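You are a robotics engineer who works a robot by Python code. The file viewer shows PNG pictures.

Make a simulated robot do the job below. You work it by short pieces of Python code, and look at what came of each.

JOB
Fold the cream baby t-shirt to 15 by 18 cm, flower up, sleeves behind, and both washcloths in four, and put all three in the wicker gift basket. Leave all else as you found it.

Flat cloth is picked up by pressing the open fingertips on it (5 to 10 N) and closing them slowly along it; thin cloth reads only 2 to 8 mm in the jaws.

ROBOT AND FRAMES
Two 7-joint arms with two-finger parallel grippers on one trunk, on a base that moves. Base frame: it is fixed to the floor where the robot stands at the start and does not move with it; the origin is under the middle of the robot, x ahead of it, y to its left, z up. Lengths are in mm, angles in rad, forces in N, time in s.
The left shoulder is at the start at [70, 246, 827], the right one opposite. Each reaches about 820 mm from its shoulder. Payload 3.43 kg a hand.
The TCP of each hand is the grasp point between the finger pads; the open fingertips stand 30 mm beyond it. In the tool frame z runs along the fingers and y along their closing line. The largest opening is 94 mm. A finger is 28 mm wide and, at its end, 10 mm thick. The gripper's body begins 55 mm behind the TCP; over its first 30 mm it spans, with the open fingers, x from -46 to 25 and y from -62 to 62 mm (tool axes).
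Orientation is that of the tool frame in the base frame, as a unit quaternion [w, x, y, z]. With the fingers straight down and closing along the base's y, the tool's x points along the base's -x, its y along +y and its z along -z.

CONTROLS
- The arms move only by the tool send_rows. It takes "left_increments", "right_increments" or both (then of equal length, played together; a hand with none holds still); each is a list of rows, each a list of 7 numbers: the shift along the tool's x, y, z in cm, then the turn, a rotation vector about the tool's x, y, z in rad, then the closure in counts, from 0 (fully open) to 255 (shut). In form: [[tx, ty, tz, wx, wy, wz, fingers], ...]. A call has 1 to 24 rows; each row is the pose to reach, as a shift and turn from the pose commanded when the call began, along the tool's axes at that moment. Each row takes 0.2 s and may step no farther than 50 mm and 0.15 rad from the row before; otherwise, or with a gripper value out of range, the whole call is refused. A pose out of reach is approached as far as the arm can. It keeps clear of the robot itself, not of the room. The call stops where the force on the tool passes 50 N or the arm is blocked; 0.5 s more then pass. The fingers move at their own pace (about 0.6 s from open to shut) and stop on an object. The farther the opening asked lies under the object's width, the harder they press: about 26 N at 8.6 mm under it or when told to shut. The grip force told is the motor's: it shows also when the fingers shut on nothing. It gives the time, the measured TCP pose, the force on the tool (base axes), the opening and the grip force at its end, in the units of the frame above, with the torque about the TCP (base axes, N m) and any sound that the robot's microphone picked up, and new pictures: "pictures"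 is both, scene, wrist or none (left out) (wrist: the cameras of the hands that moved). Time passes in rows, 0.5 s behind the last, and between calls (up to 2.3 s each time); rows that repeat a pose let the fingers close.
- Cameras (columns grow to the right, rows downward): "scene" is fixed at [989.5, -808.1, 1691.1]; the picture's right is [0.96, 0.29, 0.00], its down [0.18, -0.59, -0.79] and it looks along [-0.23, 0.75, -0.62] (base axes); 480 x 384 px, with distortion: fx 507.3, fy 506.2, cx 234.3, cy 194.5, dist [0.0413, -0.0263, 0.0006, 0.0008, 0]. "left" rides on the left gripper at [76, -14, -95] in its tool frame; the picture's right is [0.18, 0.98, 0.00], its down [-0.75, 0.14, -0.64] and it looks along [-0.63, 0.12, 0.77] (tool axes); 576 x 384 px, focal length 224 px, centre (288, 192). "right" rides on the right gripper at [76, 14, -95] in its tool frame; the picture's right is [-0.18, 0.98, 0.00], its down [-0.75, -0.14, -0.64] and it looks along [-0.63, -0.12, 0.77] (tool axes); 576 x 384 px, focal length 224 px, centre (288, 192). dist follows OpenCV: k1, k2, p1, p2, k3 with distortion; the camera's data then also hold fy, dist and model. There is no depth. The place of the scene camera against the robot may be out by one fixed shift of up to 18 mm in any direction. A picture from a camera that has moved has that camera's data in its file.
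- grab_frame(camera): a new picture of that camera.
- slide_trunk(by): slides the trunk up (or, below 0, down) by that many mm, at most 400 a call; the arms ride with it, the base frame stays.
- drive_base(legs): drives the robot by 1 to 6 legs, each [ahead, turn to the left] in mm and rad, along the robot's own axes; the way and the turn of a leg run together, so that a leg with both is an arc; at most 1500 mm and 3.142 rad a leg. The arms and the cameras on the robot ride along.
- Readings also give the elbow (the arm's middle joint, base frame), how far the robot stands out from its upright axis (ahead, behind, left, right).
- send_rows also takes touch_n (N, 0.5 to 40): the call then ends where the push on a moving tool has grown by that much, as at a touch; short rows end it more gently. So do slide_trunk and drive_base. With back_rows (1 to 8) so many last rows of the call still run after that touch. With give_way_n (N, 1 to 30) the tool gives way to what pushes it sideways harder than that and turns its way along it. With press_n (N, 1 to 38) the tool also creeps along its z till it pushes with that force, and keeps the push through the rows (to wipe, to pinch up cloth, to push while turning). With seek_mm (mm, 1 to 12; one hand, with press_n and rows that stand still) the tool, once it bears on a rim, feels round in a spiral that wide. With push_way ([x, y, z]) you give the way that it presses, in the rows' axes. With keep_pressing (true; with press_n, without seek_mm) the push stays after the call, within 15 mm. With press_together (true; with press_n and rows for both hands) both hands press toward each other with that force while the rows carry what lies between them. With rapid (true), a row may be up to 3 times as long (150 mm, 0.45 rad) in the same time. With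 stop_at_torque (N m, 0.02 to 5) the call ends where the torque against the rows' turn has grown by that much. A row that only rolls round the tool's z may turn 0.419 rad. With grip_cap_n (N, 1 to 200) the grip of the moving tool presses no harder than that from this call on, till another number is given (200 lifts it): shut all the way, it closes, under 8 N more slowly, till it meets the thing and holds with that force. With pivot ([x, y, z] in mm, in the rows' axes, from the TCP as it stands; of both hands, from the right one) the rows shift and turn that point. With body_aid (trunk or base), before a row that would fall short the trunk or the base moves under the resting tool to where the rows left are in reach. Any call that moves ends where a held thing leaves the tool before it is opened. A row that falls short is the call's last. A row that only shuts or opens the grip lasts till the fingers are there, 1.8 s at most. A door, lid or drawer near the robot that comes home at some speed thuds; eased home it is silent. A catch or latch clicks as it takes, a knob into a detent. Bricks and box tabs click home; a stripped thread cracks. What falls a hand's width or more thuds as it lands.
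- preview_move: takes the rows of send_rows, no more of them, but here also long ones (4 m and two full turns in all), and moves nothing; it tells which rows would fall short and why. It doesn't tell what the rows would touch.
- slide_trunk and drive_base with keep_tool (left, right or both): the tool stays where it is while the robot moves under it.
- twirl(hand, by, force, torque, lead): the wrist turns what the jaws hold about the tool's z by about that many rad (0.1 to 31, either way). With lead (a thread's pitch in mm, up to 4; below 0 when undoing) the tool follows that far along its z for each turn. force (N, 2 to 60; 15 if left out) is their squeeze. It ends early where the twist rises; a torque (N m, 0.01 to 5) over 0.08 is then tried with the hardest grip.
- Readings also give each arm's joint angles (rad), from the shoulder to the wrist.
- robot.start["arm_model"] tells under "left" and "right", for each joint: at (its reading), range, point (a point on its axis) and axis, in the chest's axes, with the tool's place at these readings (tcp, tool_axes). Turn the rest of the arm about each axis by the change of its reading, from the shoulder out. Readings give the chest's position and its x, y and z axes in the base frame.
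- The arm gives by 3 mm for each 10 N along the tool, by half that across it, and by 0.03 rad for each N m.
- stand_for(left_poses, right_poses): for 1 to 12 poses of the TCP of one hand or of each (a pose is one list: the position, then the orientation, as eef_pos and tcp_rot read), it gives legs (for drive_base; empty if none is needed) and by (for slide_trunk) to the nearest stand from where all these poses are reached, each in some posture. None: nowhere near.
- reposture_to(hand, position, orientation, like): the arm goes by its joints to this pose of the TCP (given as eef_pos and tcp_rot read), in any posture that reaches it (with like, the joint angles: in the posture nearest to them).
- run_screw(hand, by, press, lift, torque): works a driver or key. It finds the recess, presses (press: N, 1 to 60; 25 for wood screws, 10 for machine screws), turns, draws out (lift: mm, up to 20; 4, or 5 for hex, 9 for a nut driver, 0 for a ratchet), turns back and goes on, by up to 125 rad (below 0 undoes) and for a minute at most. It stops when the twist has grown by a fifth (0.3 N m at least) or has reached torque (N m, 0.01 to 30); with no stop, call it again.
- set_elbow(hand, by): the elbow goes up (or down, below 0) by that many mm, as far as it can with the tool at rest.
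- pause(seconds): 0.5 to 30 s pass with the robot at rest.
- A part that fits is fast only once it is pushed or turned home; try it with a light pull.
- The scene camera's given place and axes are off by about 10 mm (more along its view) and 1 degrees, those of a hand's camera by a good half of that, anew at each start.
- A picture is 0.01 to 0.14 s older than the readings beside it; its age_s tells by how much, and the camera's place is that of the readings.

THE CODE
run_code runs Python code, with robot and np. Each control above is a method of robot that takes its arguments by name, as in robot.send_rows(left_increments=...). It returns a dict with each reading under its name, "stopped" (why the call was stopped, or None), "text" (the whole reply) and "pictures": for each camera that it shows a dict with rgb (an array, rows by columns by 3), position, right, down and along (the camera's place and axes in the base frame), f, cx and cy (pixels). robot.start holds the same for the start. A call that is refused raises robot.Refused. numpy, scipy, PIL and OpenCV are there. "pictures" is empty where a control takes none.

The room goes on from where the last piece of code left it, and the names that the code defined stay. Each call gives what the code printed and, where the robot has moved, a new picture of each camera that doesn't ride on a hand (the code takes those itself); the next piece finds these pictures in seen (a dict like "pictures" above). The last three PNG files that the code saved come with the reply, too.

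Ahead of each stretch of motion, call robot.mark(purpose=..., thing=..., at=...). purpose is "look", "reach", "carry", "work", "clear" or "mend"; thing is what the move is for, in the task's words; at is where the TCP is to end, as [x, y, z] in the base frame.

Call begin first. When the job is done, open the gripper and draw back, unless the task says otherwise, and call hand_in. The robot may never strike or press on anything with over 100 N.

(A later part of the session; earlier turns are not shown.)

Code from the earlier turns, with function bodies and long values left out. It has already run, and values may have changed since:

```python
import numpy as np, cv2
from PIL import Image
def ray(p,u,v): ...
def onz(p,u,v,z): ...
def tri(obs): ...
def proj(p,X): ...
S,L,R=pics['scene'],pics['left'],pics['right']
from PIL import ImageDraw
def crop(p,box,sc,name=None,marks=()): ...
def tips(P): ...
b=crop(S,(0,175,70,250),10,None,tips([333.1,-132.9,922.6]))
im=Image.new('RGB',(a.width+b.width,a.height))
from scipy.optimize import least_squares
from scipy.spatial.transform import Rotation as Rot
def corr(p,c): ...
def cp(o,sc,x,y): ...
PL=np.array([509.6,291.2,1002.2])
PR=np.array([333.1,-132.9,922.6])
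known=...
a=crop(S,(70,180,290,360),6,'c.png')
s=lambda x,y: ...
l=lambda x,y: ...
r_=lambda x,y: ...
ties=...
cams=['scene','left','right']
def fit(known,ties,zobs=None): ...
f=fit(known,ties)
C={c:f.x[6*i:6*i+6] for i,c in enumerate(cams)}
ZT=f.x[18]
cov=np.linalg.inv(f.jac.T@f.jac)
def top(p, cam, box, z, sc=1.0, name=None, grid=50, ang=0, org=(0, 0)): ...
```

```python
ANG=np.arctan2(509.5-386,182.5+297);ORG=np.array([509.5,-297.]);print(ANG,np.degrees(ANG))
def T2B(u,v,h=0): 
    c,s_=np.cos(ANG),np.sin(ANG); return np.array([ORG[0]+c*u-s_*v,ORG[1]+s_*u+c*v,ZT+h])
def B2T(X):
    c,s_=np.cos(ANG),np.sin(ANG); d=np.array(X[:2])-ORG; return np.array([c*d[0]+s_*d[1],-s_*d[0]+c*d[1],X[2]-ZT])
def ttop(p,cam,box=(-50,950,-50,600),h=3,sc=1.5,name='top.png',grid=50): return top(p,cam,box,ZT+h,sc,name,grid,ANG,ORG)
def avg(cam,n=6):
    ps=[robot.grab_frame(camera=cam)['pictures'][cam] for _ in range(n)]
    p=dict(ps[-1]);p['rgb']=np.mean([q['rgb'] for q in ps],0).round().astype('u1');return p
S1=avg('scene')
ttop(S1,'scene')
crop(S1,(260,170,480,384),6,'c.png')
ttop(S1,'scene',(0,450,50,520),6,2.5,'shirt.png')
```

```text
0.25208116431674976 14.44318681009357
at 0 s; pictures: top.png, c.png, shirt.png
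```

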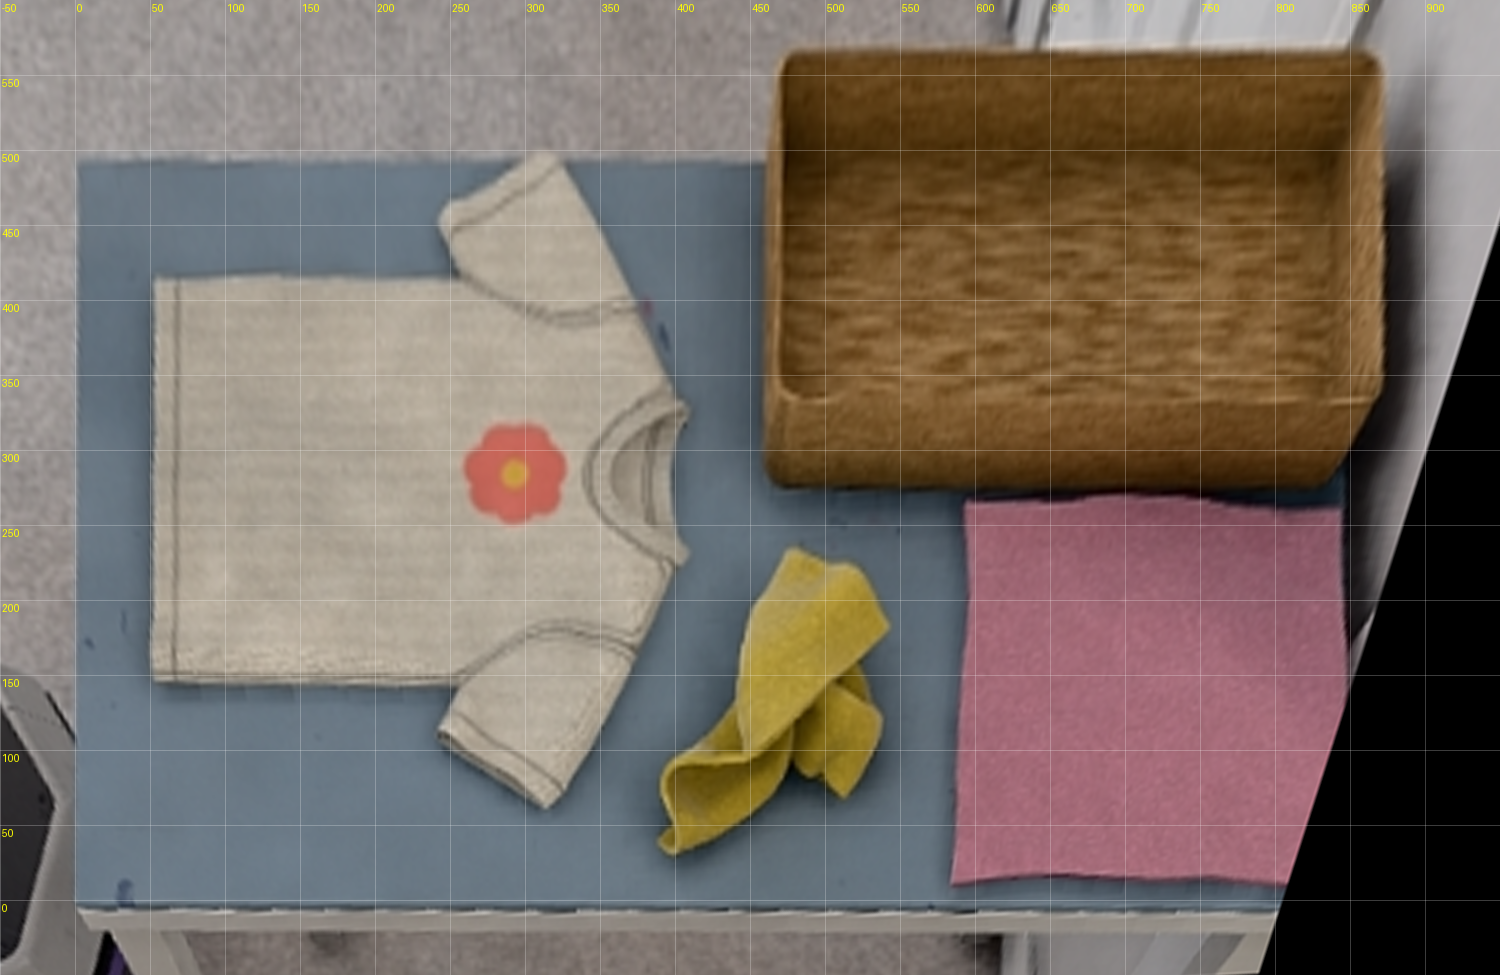

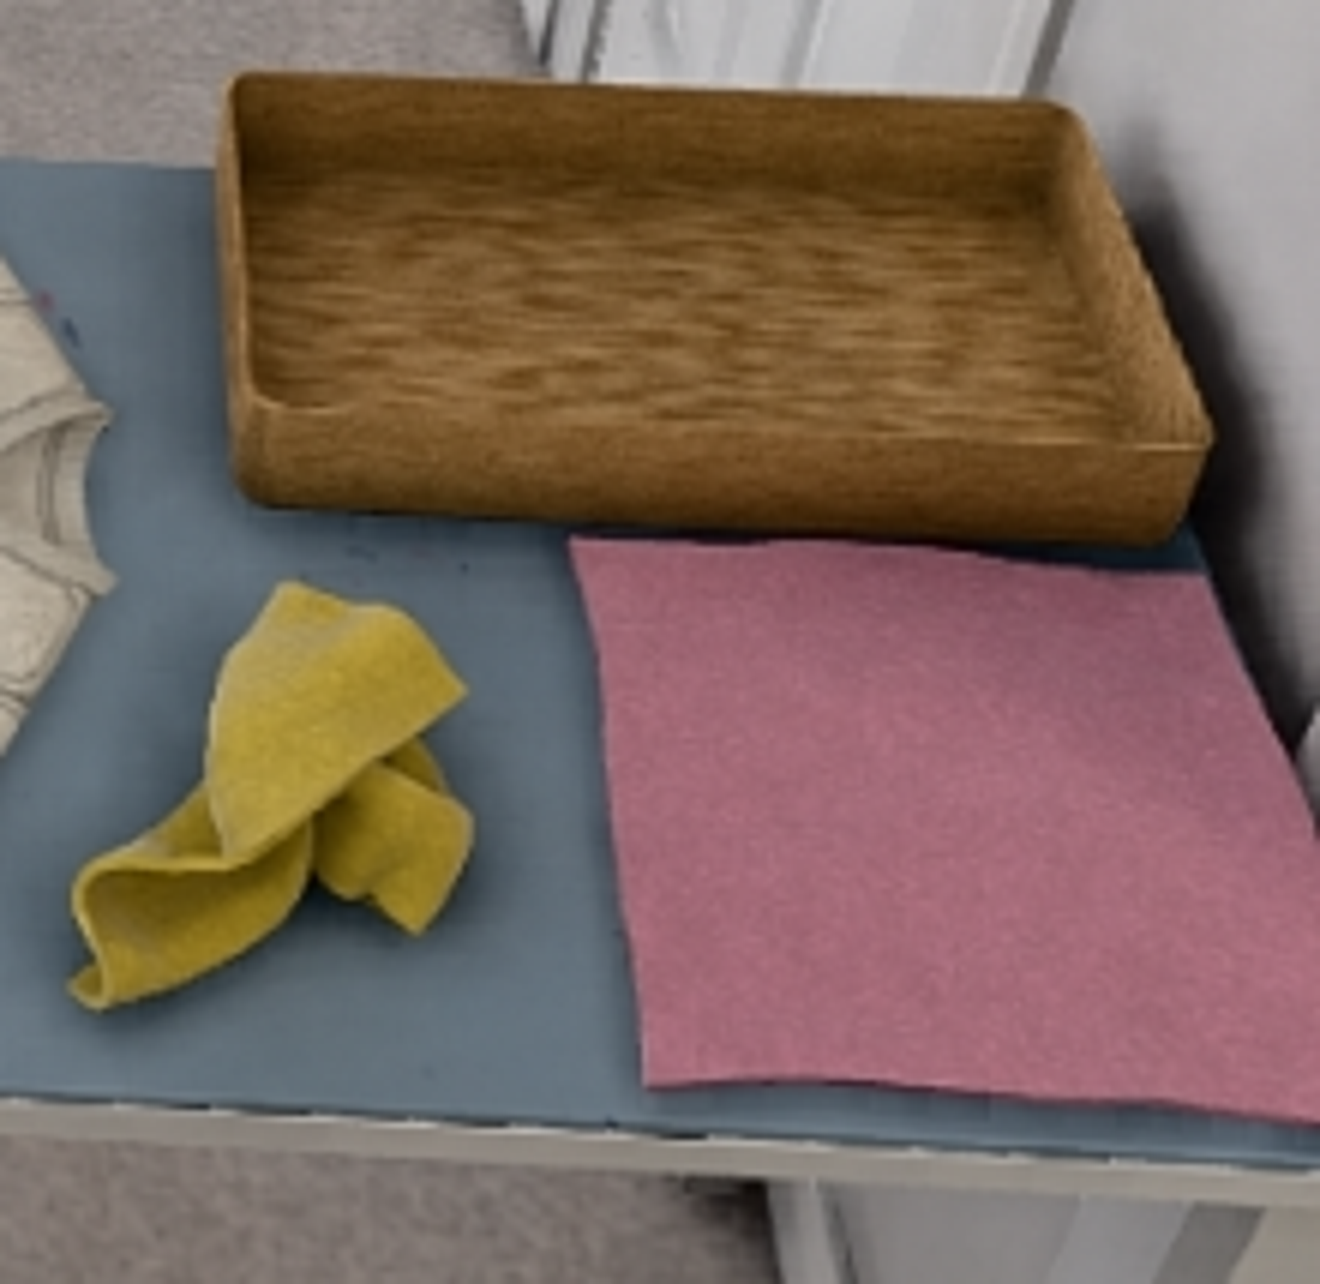

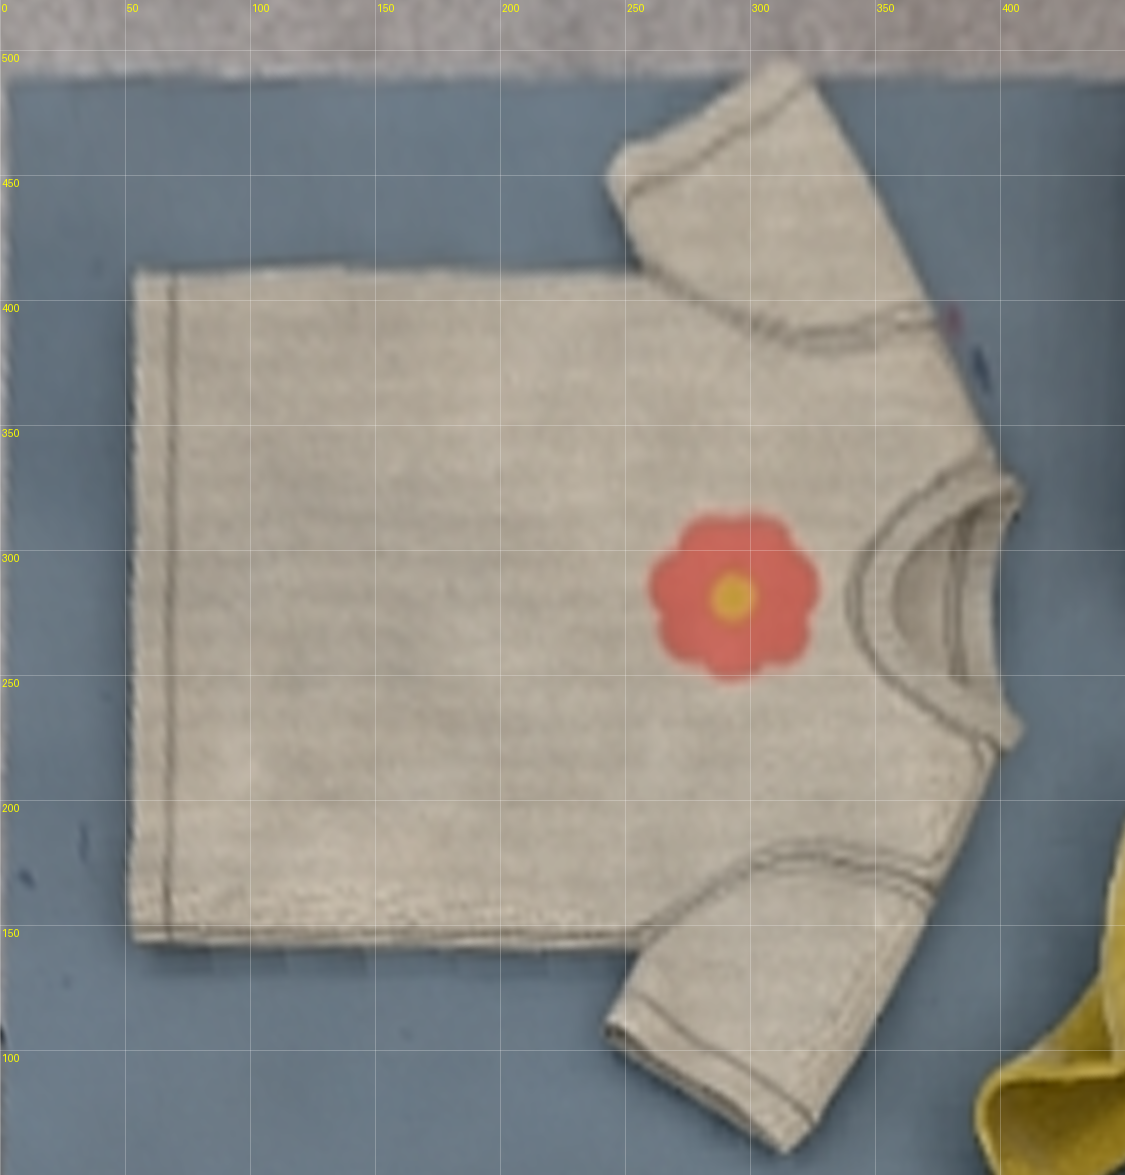

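```python
a=top(S1,'scene',(-1200,1400,-1500,2200),0,.3,None,200,ANG,ORG)
b=top(avg('left',3),'left',(-1200,1400,-1500,2200),0,.3,None,200,ANG,ORG)
c=top(avg('right',3),'right',(-1200,1400,-1500,2200),0,.3,None,200,ANG,ORG)
im=Image.new('RGB',(a.width*3,a.height));[im.paste(x,(i*a.width,0)) for i,x in enumerate((a,b,c))];im.save('floor.png')
def Rdown(yaw,tilt=0,roll=0):
    # yaw: heading in table frame of the hand's "front" (-tool x); tilt>0: fingers lean toward the front
    return Rot.from_euler('z',ANG+yaw)*Rot.from_euler('y',-tilt)*Rot.from_euler('x',roll)*Rot.from_quat([0,1,0,0])
def q_(R): x,y,z,w=R.as_quat(); return [w,x,y,z]
def pose(u,v,h,yaw,tilt=0): return [float(x) for x in list(T2B(u,v,h+30))+q_(Rdown(yaw,tilt))]
print('robot in table frame',B2T([0,0,0]))
for nm,lp,rp in [('shirt',[pose(60,400,0,0),pose(390,350,0,0)],[pose(60,150,0,0),pose(390,200,0,0)]),
 ('pink',[pose(600,20,0,1.57),pose(600,250,0,1.57)],[pose(820,20,0,1.57),pose(820,250,0,1.57)]),
 ('pink from left',[pose(820,20,0,-1.57),pose(820,250,0,-1.57)],[pose(600,20,0,-1.57),pose(600,250,0,-1.57)]),
 ('basket',[pose(560,380,20,0)],[pose(560,380,20,0)]),
 ('shirt side',[pose(60,400,0,1.57),pose(60,140,0,1.57)],[pose(310,480,0,1.57),pose(310,80,0,1.57)])]:
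    try:
        r=robot.stand_for(left_poses=lp,right_poses=rp);print(nm,r['text'] if r else r)
    except Exception as e: print(nm,e)
```

```text
robot in table frame [-419.3  414.7 -758.7]
shirt legs: [[0.0, 0.508], [772.2, 0.0], [0.0, -2.079]]
by: 300.0
pink legs: [[0.0, -0.321], [948.7, 0.0], [0.0, 1.368]]
by: 200.0
pink from left legs: [[0.0, 0.349], [877.9, 0.0], [0.0, -1.396]]
by: 200.0
basket legs: [[0.0, 0.508], [772.2, 0.0], [0.0, -0.77]]
by: 200.0
shirt side legs: None
by: None
at 0 s; pictures: scene
```

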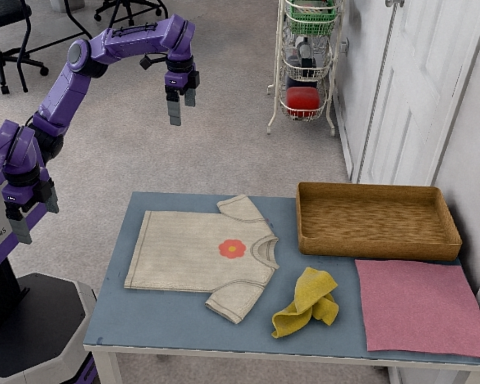

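View /workdir/runs/start0/floor.png

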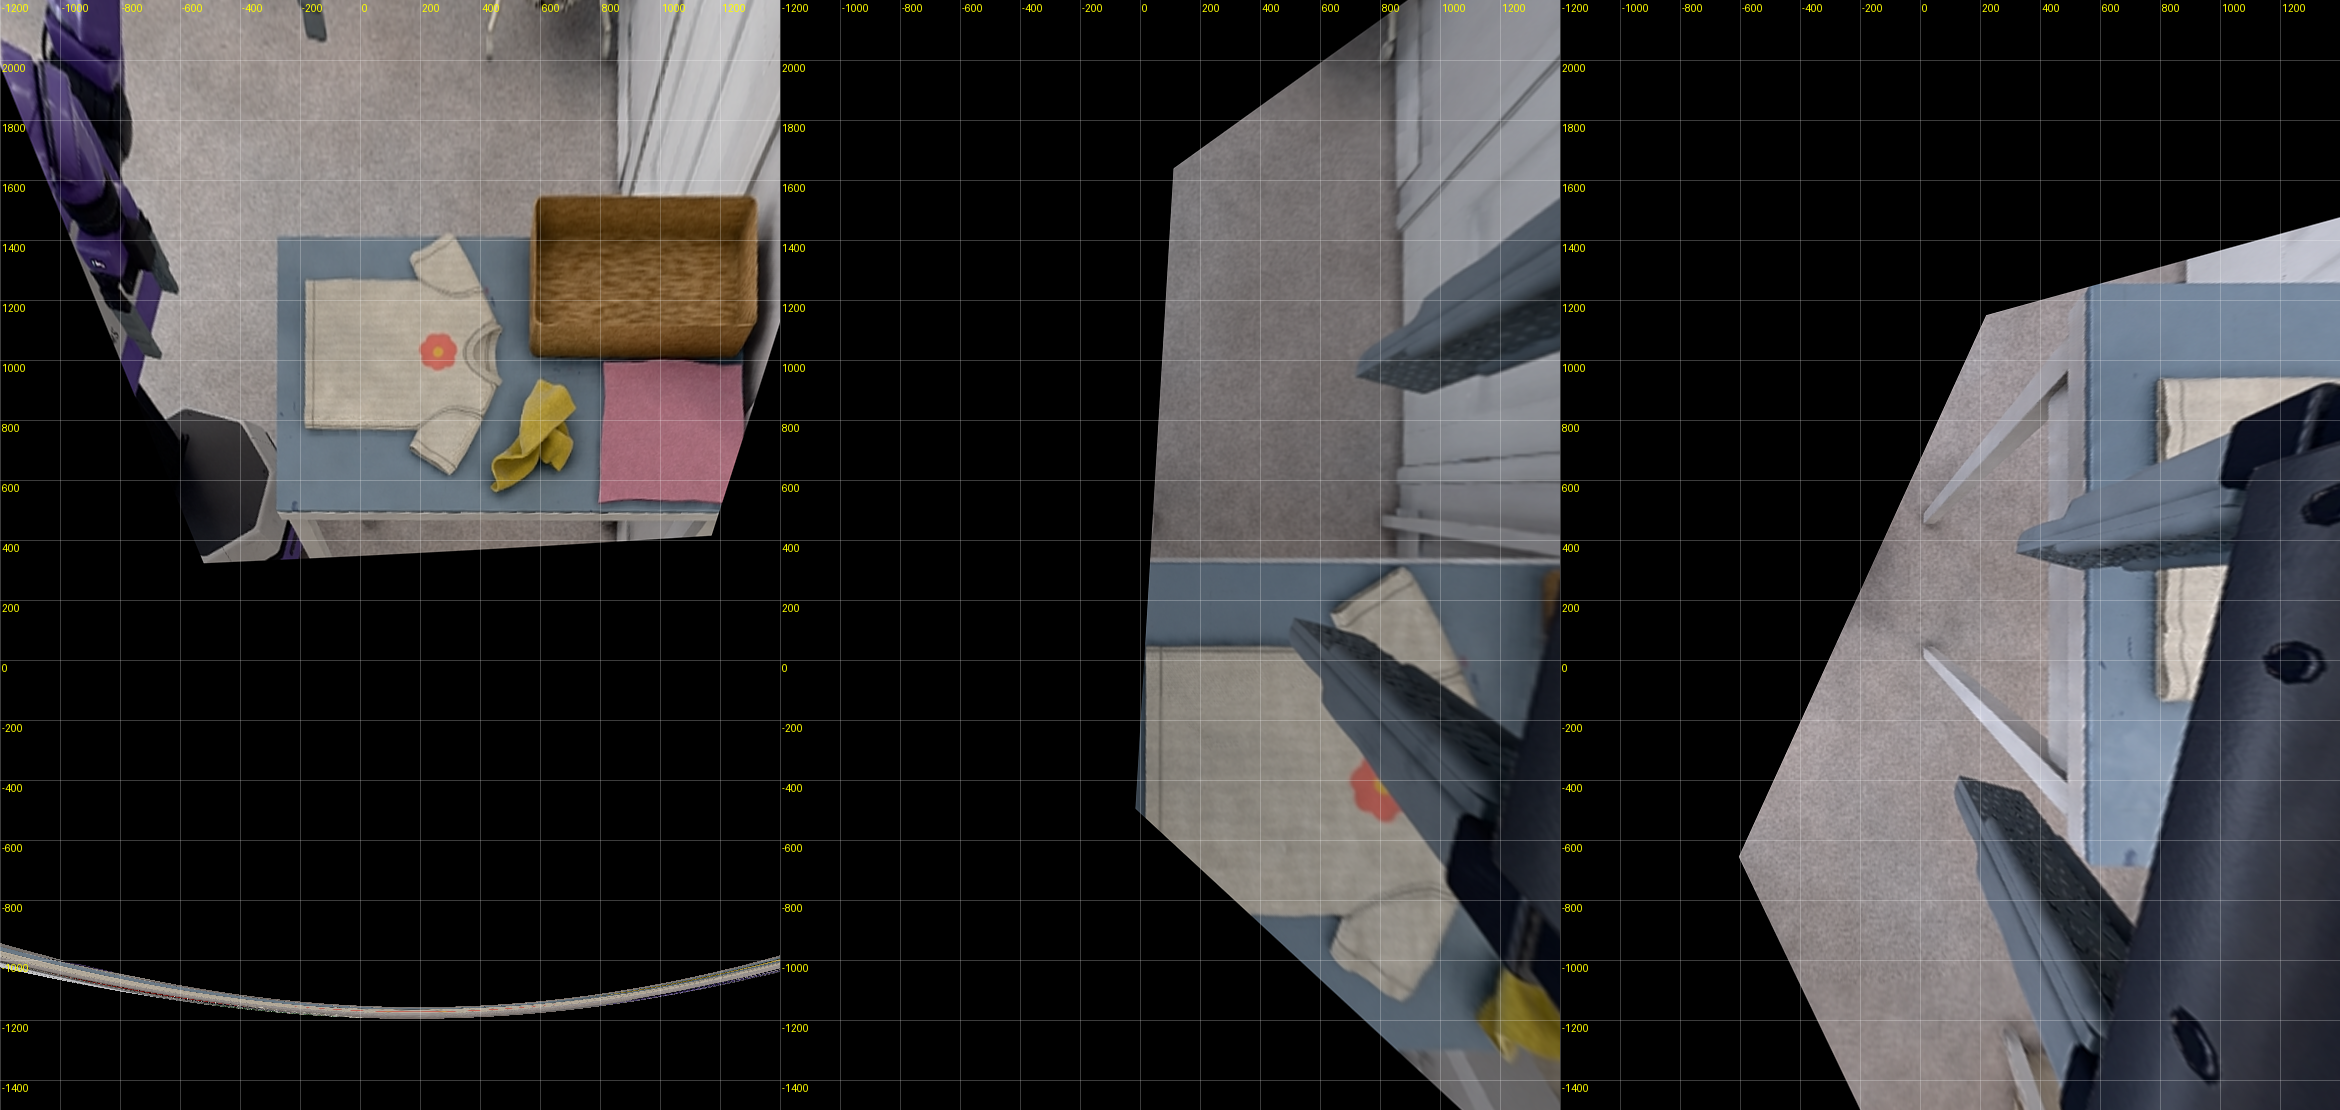

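```python
crop(S1,(0,110,130,384),5,'c.png')
ims=[top(S1,'scene',(-300,450,-450,450),z,.6,None,100) for z in (200,300,400)]
im=Image.new('RGB',(ims[0].width*3,ims[0].height));[im.paste(x,(i*ims[0].width,0)) for i,x in enumerate(ims)];im.save('base.png')
def standT(r):
    if r['legs'] is None: return None
    x,y,h=robot.start['robot x, y, heading'] if 'cur' not in globals() else cur['robot x, y, heading']
    for a,t in r['legs']:
        x+=a*np.cos(h+t/2);y+=a*np.sin(h+t/2);h+=t
    return B2T([x,y,ZT])[:2].round(),round(h-ANG,2),r['by']
import io,contextlib
for nm,lp,rp in [
 ('sideL',[pose(370,400,0,-1.57),pose(370,100,0,-1.57)],[pose(60,400,0,-1.57),pose(60,100,0,-1.57)]),
 ('flip',[pose(360,390,0,0),pose(360,390,400,0),pose(85,390,0,0)],[pose(360,165,0,0),pose(360,165,400,0),pose(85,165,0,0)]),
 ('far',[pose(800,100,0,0)],[pose(800,100,0,0)]),
 ('mid',[pose(500,250,0,0)],[pose(500,250,0,0)]),
 ('mid2',[pose(450,400,0,0)],[pose(450,150,0,0)]),
 ]:
    r=robot.stand_for(left_poses=lp,right_poses=rp);print(nm,standT(r))
```

```text
sideL (array([380., 522.]), np.float64(-1.82), 400.0)
flip (array([325., 614.]), np.float64(-1.82), 300.0)
far (array([ 451., -114.]), np.float64(0.28), 200.0)
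mid (array([325., 614.]), np.float64(-0.77), 200.0)
mid2 (array([271., 705.]), np.float64(-0.51), 200.0)
at 0 s; pictures: scene, c.png, base.png
```

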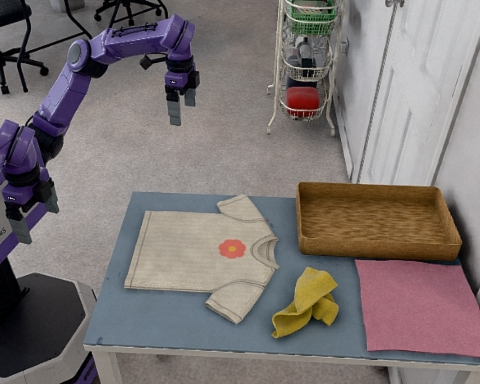

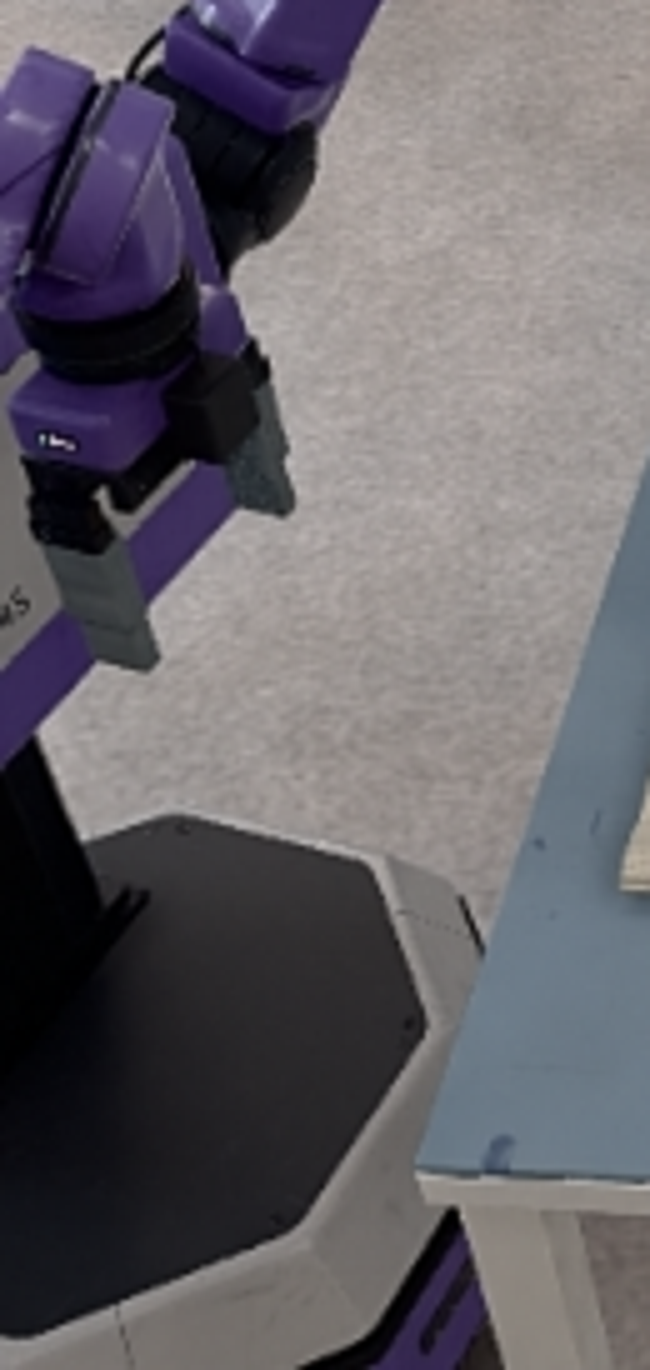

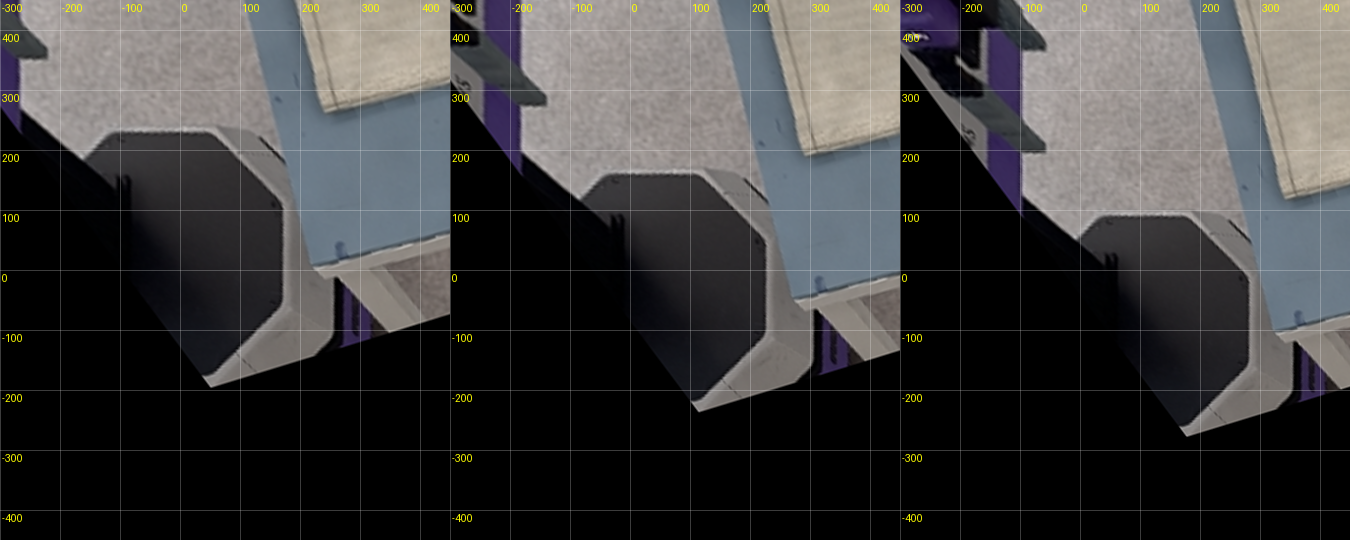

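```python
AM=robot.start['arm_model']
def fk(h,q):
    m=AM[h];R=np.eye(3);t=np.zeros(3);P=[];A=[]
    for i in range(7):
        p=np.array(m['point'][i]);a=np.array(m['axis'][i]);a=a/np.linalg.norm(a)
        P.append(R@p+t);A.append(R@a)
        Ri=Rot.from_rotvec(a*(q[i]-m['at'][i])).as_matrix()
        t=t+R@(p-Ri@p);R=R@Ri
    return R@np.array(m['tcp'])+t,R@np.array(m['tool_axes']).T,np.array(P),np.array(A)
def ik(h,p,Rm,q0=None,n=120):
    m=AM[h];q=np.array(m['at'] if q0 is None else q0,float);lo,hi=np.array(m['range']).T
    for k in range(n):
        x,Rr,P,A=fk(h,q);e=np.r_[(p-x)/300,Rot.from_matrix(Rm@Rr.T).as_rotvec()]
        if np.linalg.norm(e)<2e-3:break
        J=np.vstack([np.cross(A,x-P).T/300,A.T])
        dq=J.T@np.linalg.solve(J@J.T+1e-3*np.eye(6),e);dq*=min(1,.3/np.abs(dq).max())
        q=np.clip(q+dq,lo+.03,hi-.03)
    return q,np.linalg.norm(e),P
def toRob(st,u,v,h,zc):
    d=np.array([u-st[0],v-st[1]]);c,s_=np.cos(st[2]),np.sin(st[2])
    return np.array([c*d[0]+s_*d[1],-s_*d[0]+c*d[1],ZT+h+30-zc])
jobs={'left':[(355,400,0),(370,400,400),(90,400,0),(380,150,0),(380,403,0),(395,277,0),(60,277,0),(215,277,0),(740,385,250),(600,385,0)],
'right':[(355,152,0),(370,152,400),(90,152,0),(150,90,0),(150,465,0)]}
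for st in [(310,700,-1.571),(300,680,-1.571),(320,680,-1.75),(280,700,-1.571),(340,650,-1.82),(300,720,-1.4)]:
    print(st)
    for h in jobs:
        sh=np.array([70,246*(1 if h=='left' else -1),0]);o=[]
        for j in jobs[h]:
            p=toRob(st,*j,1127);o.append('%d(%d,%d)'%(np.linalg.norm(p+[0,0,190]-sh),p[0],p[1]))
        print('  ',h,*o)
print('knob',[B2T(onz(corr(S1,C['scene']),395,3,z)).round() for z in (900,950,1000)])
```

```text
(310, 700, -1.571)
   left 339(299,45) 388(299,60) 540(300,-219) 532(549,70) 323(296,70) 415(422,85) 626(423,-249) 512(423,-94) 322(314,430) 289(314,290)
   right 578(547,45) 620(547,60) 501(548,-219) 566(610,-159) 237(235,-159)
(300, 680, -1.571)
   left 320(279,55) 372(279,70) 523(280,-209) 510(529,80) 303(276,80) 394(402,95) 607(403,-239) 492(403,-84) 313(294,440) 274(294,300)
   right 567(527,55) 610(527,70) 482(528,-209) 549(590,-149) 228(215,-149)
(320, 680, -1.75)
   left 296(269,84) 351(266,99) 511(316,-176) 474(510,153) 278(261,108) 360(383,145) 588(442,-184) 467(415,-31) 282(215,465) 240(240,328)
   right 599(513,128) 639(510,143) 524(560,-132) 590(610,-62) 255(241,-128)
(280, 700, -1.571)
   left 322(299,75) 374(299,90) 514(300,-189) 523(549,100) 307(296,100) 404(422,115) 603(423,-219) 493(423,-64) 340(314,460) 295(314,320)
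   right 594(547,75) 636(547,90) 503(548,-189) 571(610,-129) 250(235,-129)
(340, 650, -1.82)
   left 281(238,76) 338(234,90) 508(303,-180) 439(474,162) 262(229,99) 330(347,145) 576(430,-179) 448(392,-29) 246(158,453) 205(192,317)
   right 579(478,137) 621(475,151) 512(544,-119) 576(589,-46) 240(226,-138)
(300, 720, -1.4)
   left 384(324,0) 427(327,14) 568(279,-261) 589(575,-18) 369(325,24) 469(452,18) 662(395,-311) 556(422,-159) 373(404,376) 344(381,238)
   right 559(569,-42) 602(571,-27) 481(524,-303) 545(595,-254) 221(225,-191)
knob [array([ 933., 1681.,  141.]), array([ 894., 1533.,  191.]), array([ 855., 1385.,  241.])]
at 0 s; pictures: none, as the robot has not moved
```

```python
from scipy.spatial.transform import Slerp
cur=dict(robot.start); G={'left':94.,'right':94.}
def upd(r,quiet=False):
    global cur
    for k,v in r.items():
        if k not in('pictures',): cur[k]=v
    if not quiet: show(r)
    return r
def getpose(h):
    w,x,y,z=cur[h+'_tcp_rot'];return np.array(cur[h+'_eef_pos'],float),Rot.from_quat([x,y,z,w])
def show(r=None):
    if r is not None: print('stopped:',r.get('stopped'),'t',r.get('t'), r.get('sound',''))
    for h in('left','right'):
        p,R=getpose(h);tip=B2T(p+R.apply([0,0,30]))
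        print(f' {h}: tip(T)',tip.round(1),'F',cur[h+'_force'],'w',cur[h+'_gripper_width'],'g',cur[h+'_grasp_force'],'elbow(T)',B2T(cur[h+'_elbow']).round(),'q',np.round(cur[h+'_joint angles'],2).tolist())
def cnt(w): return float(np.clip(255*(1-w/94.),0,255))
def W(u,v,h,yaw,tilt=0,roll=0,g=None):
    # waypoint given by the fingertip centre in table axes
    R=Rdown(yaw,tilt,roll);return (T2B(u,v,h)-R.apply([0,0,30]),R,g)
def mkrows(h,poses):
    p0,R0=getpose(h);rows=[]
    for p,R,g in poses:
        rows.append([float(x) for x in list(R0.inv().apply(p-p0)/10)+list((R0.inv()*R).as_rotvec())+[cnt(g)]])
    return rows
def plan(wps,step=40,rstep=.13,n=None,smooth=True,ease=True):
    # wps: {hand:[waypoints]} with the same number each; returns {hand:[(p,R,g)]}, one per row
    from scipy.interpolate import PchipInterpolator
    K={}
    for h,ws in wps.items():
        p,R=getpose(h);k=[(p,R,G[h])]
        for w in ws:k.append((np.array(w[0],float),w[1],k[-1][2] if w[2] is None else w[2]))
        K[h]=k
    m=len(next(iter(K.values())));d=[]
    for i in range(1,m):
        d.append(max(1e-3,max(max(np.linalg.norm(k[i][0]-k[i-1][0])/step,(k[i-1][1].inv()*k[i][1]).magnitude()/rstep) for k in K.values())))
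    T=np.r_[0,np.cumsum(d)]
    N=n or max(1,int(np.ceil(T[-1]*1.08+(.6 if ease else 0))))
    while True:
        w=np.ones(N)
        if ease and N>3:w[0]=.65;w[-1]=.5
        ts=np.minimum(np.cumsum(w)/w.sum()*T[-1],T[-1]);out={};ok=True
        for h,k in K.items():
            P=np.array([x[0] for x in k])
            Ps=PchipInterpolator(T,P)(ts) if smooth and m>2 else np.array([np.interp(ts,T,P[:,j]) for j in range(3)]).T
            Rs=Slerp(T,Rot.concatenate([x[1] for x in k]))(ts);gs=np.interp(ts,T,[x[2] for x in k])
            out[h]=[(Ps[i],Rs[i],gs[i]) for i in range(N)]
            if np.linalg.norm(np.diff(np.vstack([P[0],Ps]),axis=0),axis=1).max()>48: ok=False
            RR=Rot.concatenate([k[0][1],Rs])
            if (RR[:-1].inv()*RR[1:]).magnitude().max()>.143: ok=False
        if ok:return out
        N+=1
def prev(pl):
    N=len(next(iter(pl.values())));idx=sorted(set(np.linspace(0,N-1,min(N,24)).round().astype(int)))
    r=robot.preview_move(**{h+'_increments':mkrows(h,[ps[i] for i in idx]) for h,ps in pl.items()});print(N,'rows;',r['text']);return r
def run(pl,quiet=False,**kw):
    N=len(next(iter(pl.values())));nc=int(np.ceil(N/24));cuts=np.linspace(0,N,nc+1).round().astype(int)
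    for a,b in zip(cuts[:-1],cuts[1:]):
        r=robot.send_rows(**{h+'_increments':mkrows(h,ps[a:b]) for h,ps in pl.items()},**kw)
        upd(r,True)
        for h,ps in pl.items():G[h]=ps[b-1][2]
        if r['stopped']:break
    if not quiet:
        show(r)
        ex=[l for l in r['text'].split('\n') if not any(l.startswith(k) for k in('t:','left_','right_','trunk','robot x','stands','chest'))]
        if ex:print(ex)
    return r
def mark(purpose,thing,at): robot.mark(purpose=purpose,thing=thing,at=[float(x) for x in at])
mark('reach','cream baby t-shirt',T2B(355,400,30))
r=upd(robot.slide_trunk(by=330,keep_tool='both'));print(r['text'])
R0=Rot.from_quat([0,1,0,0])
pl=plan({'left':[([340,230,970],R0,None),([290,60,930],R0,50)],'right':[([490,-90,930],R0,None),([530,55,930],R0,50)]})
prev(pl)
```

```text
stopped: None t 5.4 
 left: tip(T) [147.2 569.8 212.7] F [-0.3, -0.3, 0.1] w 94.0 g 0.0 elbow(T) [-84. 795. 526.] q [2.37, 0.85, 0.65, 1.76, -0.69, -1.48, 1.03]
 right: tip(T) [-129.6  202.9  133.1] F [0.4, 0.4, 0.0] w 94.0 g 0.0 elbow(T) [-266.  -84.  461.] q [1.94, 0.84, 1.06, 2.38, -1.13, -1.47, 1.9]
t: 5.4
left_eef_pos: [509.9, 291.5, 1001.4]
left_tcp_rot: [0.0, 0.001, 1.0, 0.0]
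left_force: [-0.3, -0.3, 0.1]
left_moment: [0.03, -0.06, -0.01]
left_gripper_width: 94.0
left_grasp_force: 0.0
left_joint angles: [2.367, 0.85, 0.653, 1.765, -0.686, -1.48, 1.031]
left_elbow: [230.0, 452.0, 1285.0]
right_eef_pos: [333.4, -132.8, 921.8]
right_tcp_rot: [-0.001, 0.0, 1.0, 0.0]
right_force: [0.4, 0.4, 0.0]
right_moment: [-0.06, 0.05, 0.0]
right_gripper_width: 94.0
right_grasp_force: 0.0
right_joint angles: [1.944, 0.841, 1.065, 2.379, -1.129, -1.473, 1.897]
right_elbow: [273.0, -445.0, 1220.0]
trunk travel left (down, up): [-737.0, 103.0]
robot x, y, heading: [-1.6, 0.4, 0.004]
stands out: [570.0, 270.0, 530.0, 520.0]
chest position: [0.1, -0.0, 1155.5]
chest axes: [[1.0, 0.0, -0.0001], [0.0, 1.0, 0.0], [0.0001, 0.0, 1.0]]
11 rows; every row is in reach
at 5 s; pictures: scene
```

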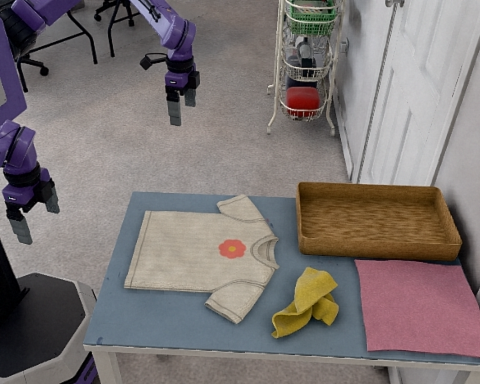

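```python
def pv(wl,wr,n=24): return prev(plan({'left':wl,'right':wr},step=150,rstep=.14,smooth=False)) 
def rawprev(wps):
    r=robot.preview_move(**{h+'_increments':mkrows(h,[(np.array(w[0],float),w[1],50 if w[2] is None else w[2]) for w in ws]) for h,ws in wps.items()});print(r['text']);return r
for xl in (288,):
    xr=xl+250
    seq=[(50,930),(50,789),(60,1000),(65,1190),(0,1100),(-120,920),(-215,789)]
    rawprev({'left':[([340,230,970],R0,None)]+[([xl,y,z],R0,50) for y,z in seq],'right':[([490,-90,930],R0,None)]+[([xr,y,z],R0,50) for y,z in seq]})
    rawprev({'left':[([509,291,1000],R0,None),([509,291,1000],R0,None),([530,230,970],R0,None)]+[([xr,y,z],R0,50) for y,z in seq],'right':[([333,-132,922],R0,None),([333,-132,922],R0,None),([300,-90,930],R0,None)]+[([xl,y,z],R0,50) for y,z in seq]})
```

```text
left hand would fall short: row 8 (row 8: the arm would meet the robot's body; short by 10.0 mm and 0.0 rad; no clear posture reaches the last pose from here; it does with the tool turned by [-0.367, -0.367, 0.0] rad about the base axes; with body_aid the robot looks for a place from which the rows are in reach)
left hand would fall short: row 10 (row 10: the arm would meet the robot's body; short by 116.0 mm and 0.0 rad; no clear posture reaches the last pose from here; with body_aid the robot looks for a place from which the rows are in reach)
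at 5 s; pictures: scene
```

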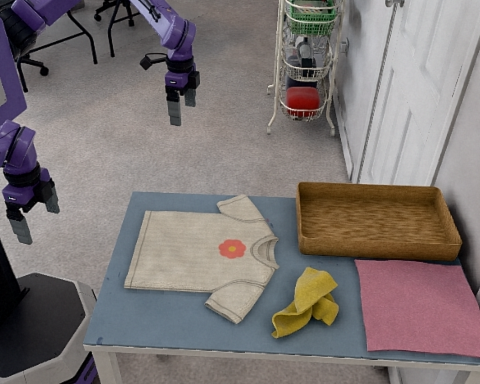

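```python
for xl,y0,dx in ((300,80,245),(310,80,245)):
    xr=xl+dx
    seq=[(y0,930),(y0,789),(y0+10,1000),(y0+15,1190),(y0-50,1100),(y0-170,920),(y0-265,789),(y0-280,789)]
    rawprev({'left':[([340,230,970],R0,None)]+[([xl,y,z],R0,50) for y,z in seq],'right':[([490,-90,930],R0,None)]+[([xr,y,z],R0,50) for y,z in seq]})
```

```text
right hand would fall short: row 5 (row 5: the arm would meet the robot's body; short by 7.0 mm and 0.0 rad; another posture of the arm reaches the last pose; with body_aid the robot looks for a place from which the rows are in reach)
right hand would fall short: row 5 (row 5: the arm would meet the robot's body; short by 27.0 mm and 0.0 rad; another posture of the arm reaches the last pose; with body_aid the robot looks for a place from which the rows are in reach)
at 5 s; pictures: scene
```

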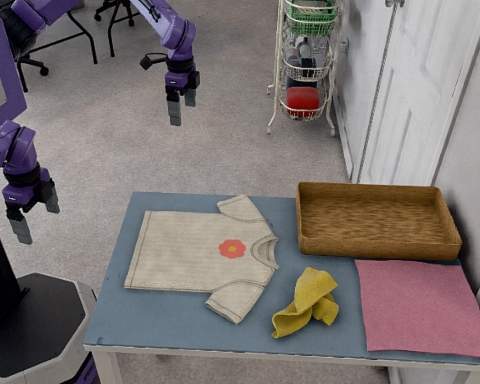

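```python
xl,y0,dx=300,65,245;xr=xl+dx
seq=[(y0,930),(y0,789),(y0+10,1000),(y0+35,1125),(y0-50,1050),(y0-170,920),(y0-265,789)]
r=rawprev({'left':[([340,230,970],R0,None)]+[([xl,y,z],R0,50) for y,z in seq],'right':[([490,-90,930],R0,None)]+[([xr,y,z],R0,50) for y,z in seq]})
pl=plan({'left':[([350,230,970],R0,None),([xl,y0,930],R0,50)],'right':[([490,-90,930],R0,None),([xr,y0,930],R0,50)]})
r=run(pl);print(cur['stands out'],cur['left_elbow'],cur['right_elbow'])
```

```text
every row is in reach
stopped: None t 8.2 
 left: tip(T) [-113.1  402.5  142.1] F [0.8, -0.5, 1.2] w 49.7 g 0.1 elbow(T) [-56. 660. 569.] q [2.3, 0.36, 0.89, 2.36, -0.98, -1.03, 1.92]
 right: tip(T) [124.5 341.9 142.6] F [-0.1, -0.3, -0.3] w 50.0 g 0.0 elbow(T) [-125.  128.  427.] q [1.7, -0.05, 1.24, 1.05, -0.8, -1.62, 1.53]
["left joints allow a turn about the tool's z of: [5.411, -2.443]", "right joints allow a turn about the tool's z of: [1.92, -4.712]"]
[600.0, 270.0, 400.0, 310.0] [291.0, 328.0, 1328.0] [356.0, -204.0, 1186.0]
at 8 s; pictures: scene
```

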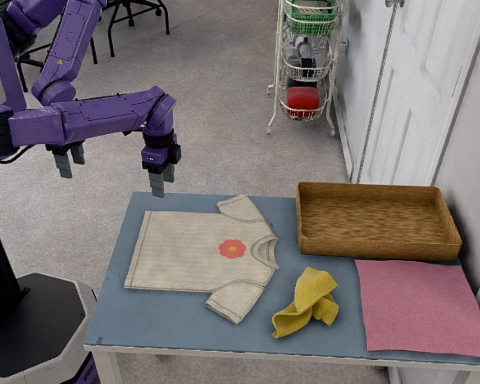

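```python
A_S,A_L,A_R=avg('scene'),avg('left',3),avg('right',3);A_pose={h:getpose(h) for h in('left','right')}
Image.fromarray(A_R['rgb']).resize((1152,768),Image.BICUBIC).save('ar.png')
def robT():
    x,y,h=cur['robot x, y, heading'];return np.r_[B2T([x,y,ZT])[:2],h-ANG]
p=robT();print(p)
cc=np.array([40,760.]);rr=250;d=cc-p[:2];a=np.arctan2(d[1],d[0])+np.arcsin(rr/np.linalg.norm(d));dd=np.sqrt(d@d-rr*rr)
legs=[[0,a-p[2]],[dd,0],[rr*(a+np.pi/2),-(a+np.pi/2)],[50,0]];legs=[[float(x) for x in l_] for l_ in legs];print(legs)
mark('reach','cream baby t-shirt',T2B(355,400,30))
r=upd(robot.drive_base(legs=legs));print(r['text']);print(robT())
```

```text
[-420.8  415.5   -0.2]
[[0.0, 1.3396345026732461], [518.1727294621699, 0.0], [665.5874162878482, -2.662349665151393], [50.0, 0.0]]
stopped: None t 22.1 
 left: tip(T) [395.3 417.6 141.8] F [0.0, -0.6, 0.6] w 49.7 g 0.0 elbow(T) [659. 443. 569.] q [2.3, 0.37, 0.89, 2.36, -0.99, -1.02, 1.92]
 right: tip(T) [409.2 173.5 141.9] F [0.2, -0.5, 0.2] w 50.0 g 0.0 elbow(T) [128. 348. 428.] q [1.71, -0.04, 1.24, 1.06, -0.8, -1.61, 1.53]
t: 22.1
left_eef_pos: [788.2, 206.0, 930.5]
left_tcp_rot: [-0.001, 0.59, 0.807, -0.001]
left_force: [0.0, -0.6, 0.6]
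left_moment: [0.07, -0.01, -0.01]
left_gripper_width: 49.7
left_grasp_force: 0.0
left_joint angles: [2.299, 0.367, 0.89, 2.361, -0.99, -1.021, 1.92]
left_elbow: [1037.0, 296.0, 1328.0]
right_eef_pos: [862.4, -27.0, 930.6]
right_tcp_rot: [0.0, 0.591, 0.806, 0.002]
right_force: [0.2, -0.5, 0.2]
right_moment: [0.06, 0.05, -0.02]
right_gripper_width: 50.0
right_grasp_force: 0.0
right_joint angles: [1.71, -0.044, 1.236, 1.063, -0.798, -1.606, 1.527]
right_elbow: [547.0, 72.0, 1187.0]
trunk travel left (down, up): [-737.0, 103.0]
robot x, y, heading: [636.2, 473.5, -1.264]
stands out: [600.0, 270.0, 400.0, 310.0]
chest position: [636.3, 472.2, 1157.1]
chest axes: [[0.3016, -0.9534, -0.0014], [0.9534, 0.3016, 0.0002], [0.0002, -0.0014, 1.0]]
cut short: leg 3
[314.9 714.5  -1.5]
at 22 s; pictures: scene, ar.png
```

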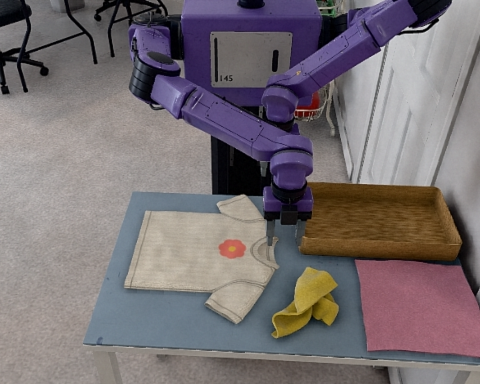

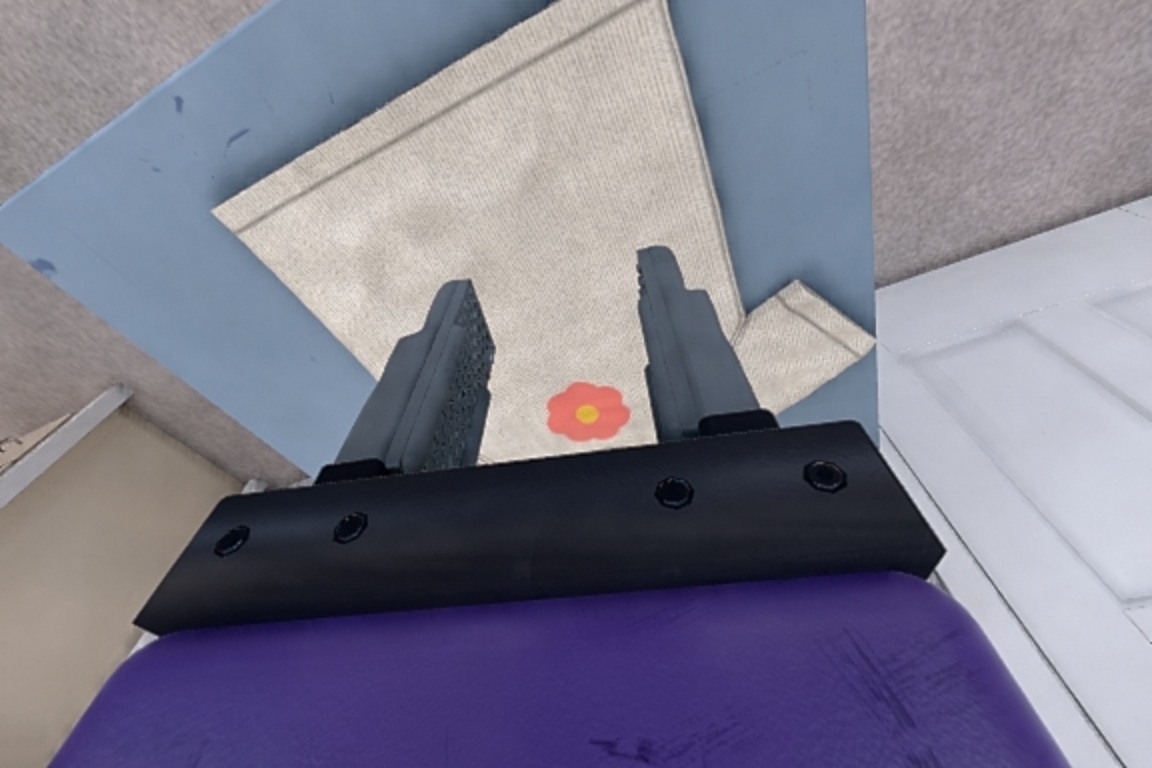

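```python
B_S,B_L,B_R=avg('scene'),avg('left',3),avg('right',3);B_pose={h:getpose(h) for h in('left','right')}
box=(-20,620,-30,520)
ims=[ttop(p,c,box,5,1.2,None) for p,c in((B_S,'scene'),(A_R,'right'),(B_L,'left'),(B_R,'right'))]
def sheet(ims,nc,name):
    w=max(i.width for i in ims);h=max(i.height for i in ims);nr=-(-len(ims)//nc)
    im=Image.new('RGB',(w*nc,h*nr))
    for i,x in enumerate(ims):im.paste(x,((i%nc)*w,(i//nc)*h))
    im.save(name)
sheet(ims,2,'top.png')
def big(p,sc=2):
    im=Image.fromarray(p['rgb']);return im.resize((int(im.width*sc),int(im.height*sc)),Image.BICUBIC)
big(B_L).save('cl.png');big(B_R).save('cr.png')
```

```text
at 22 s; pictures: top.png, cl.png, cr.png
```

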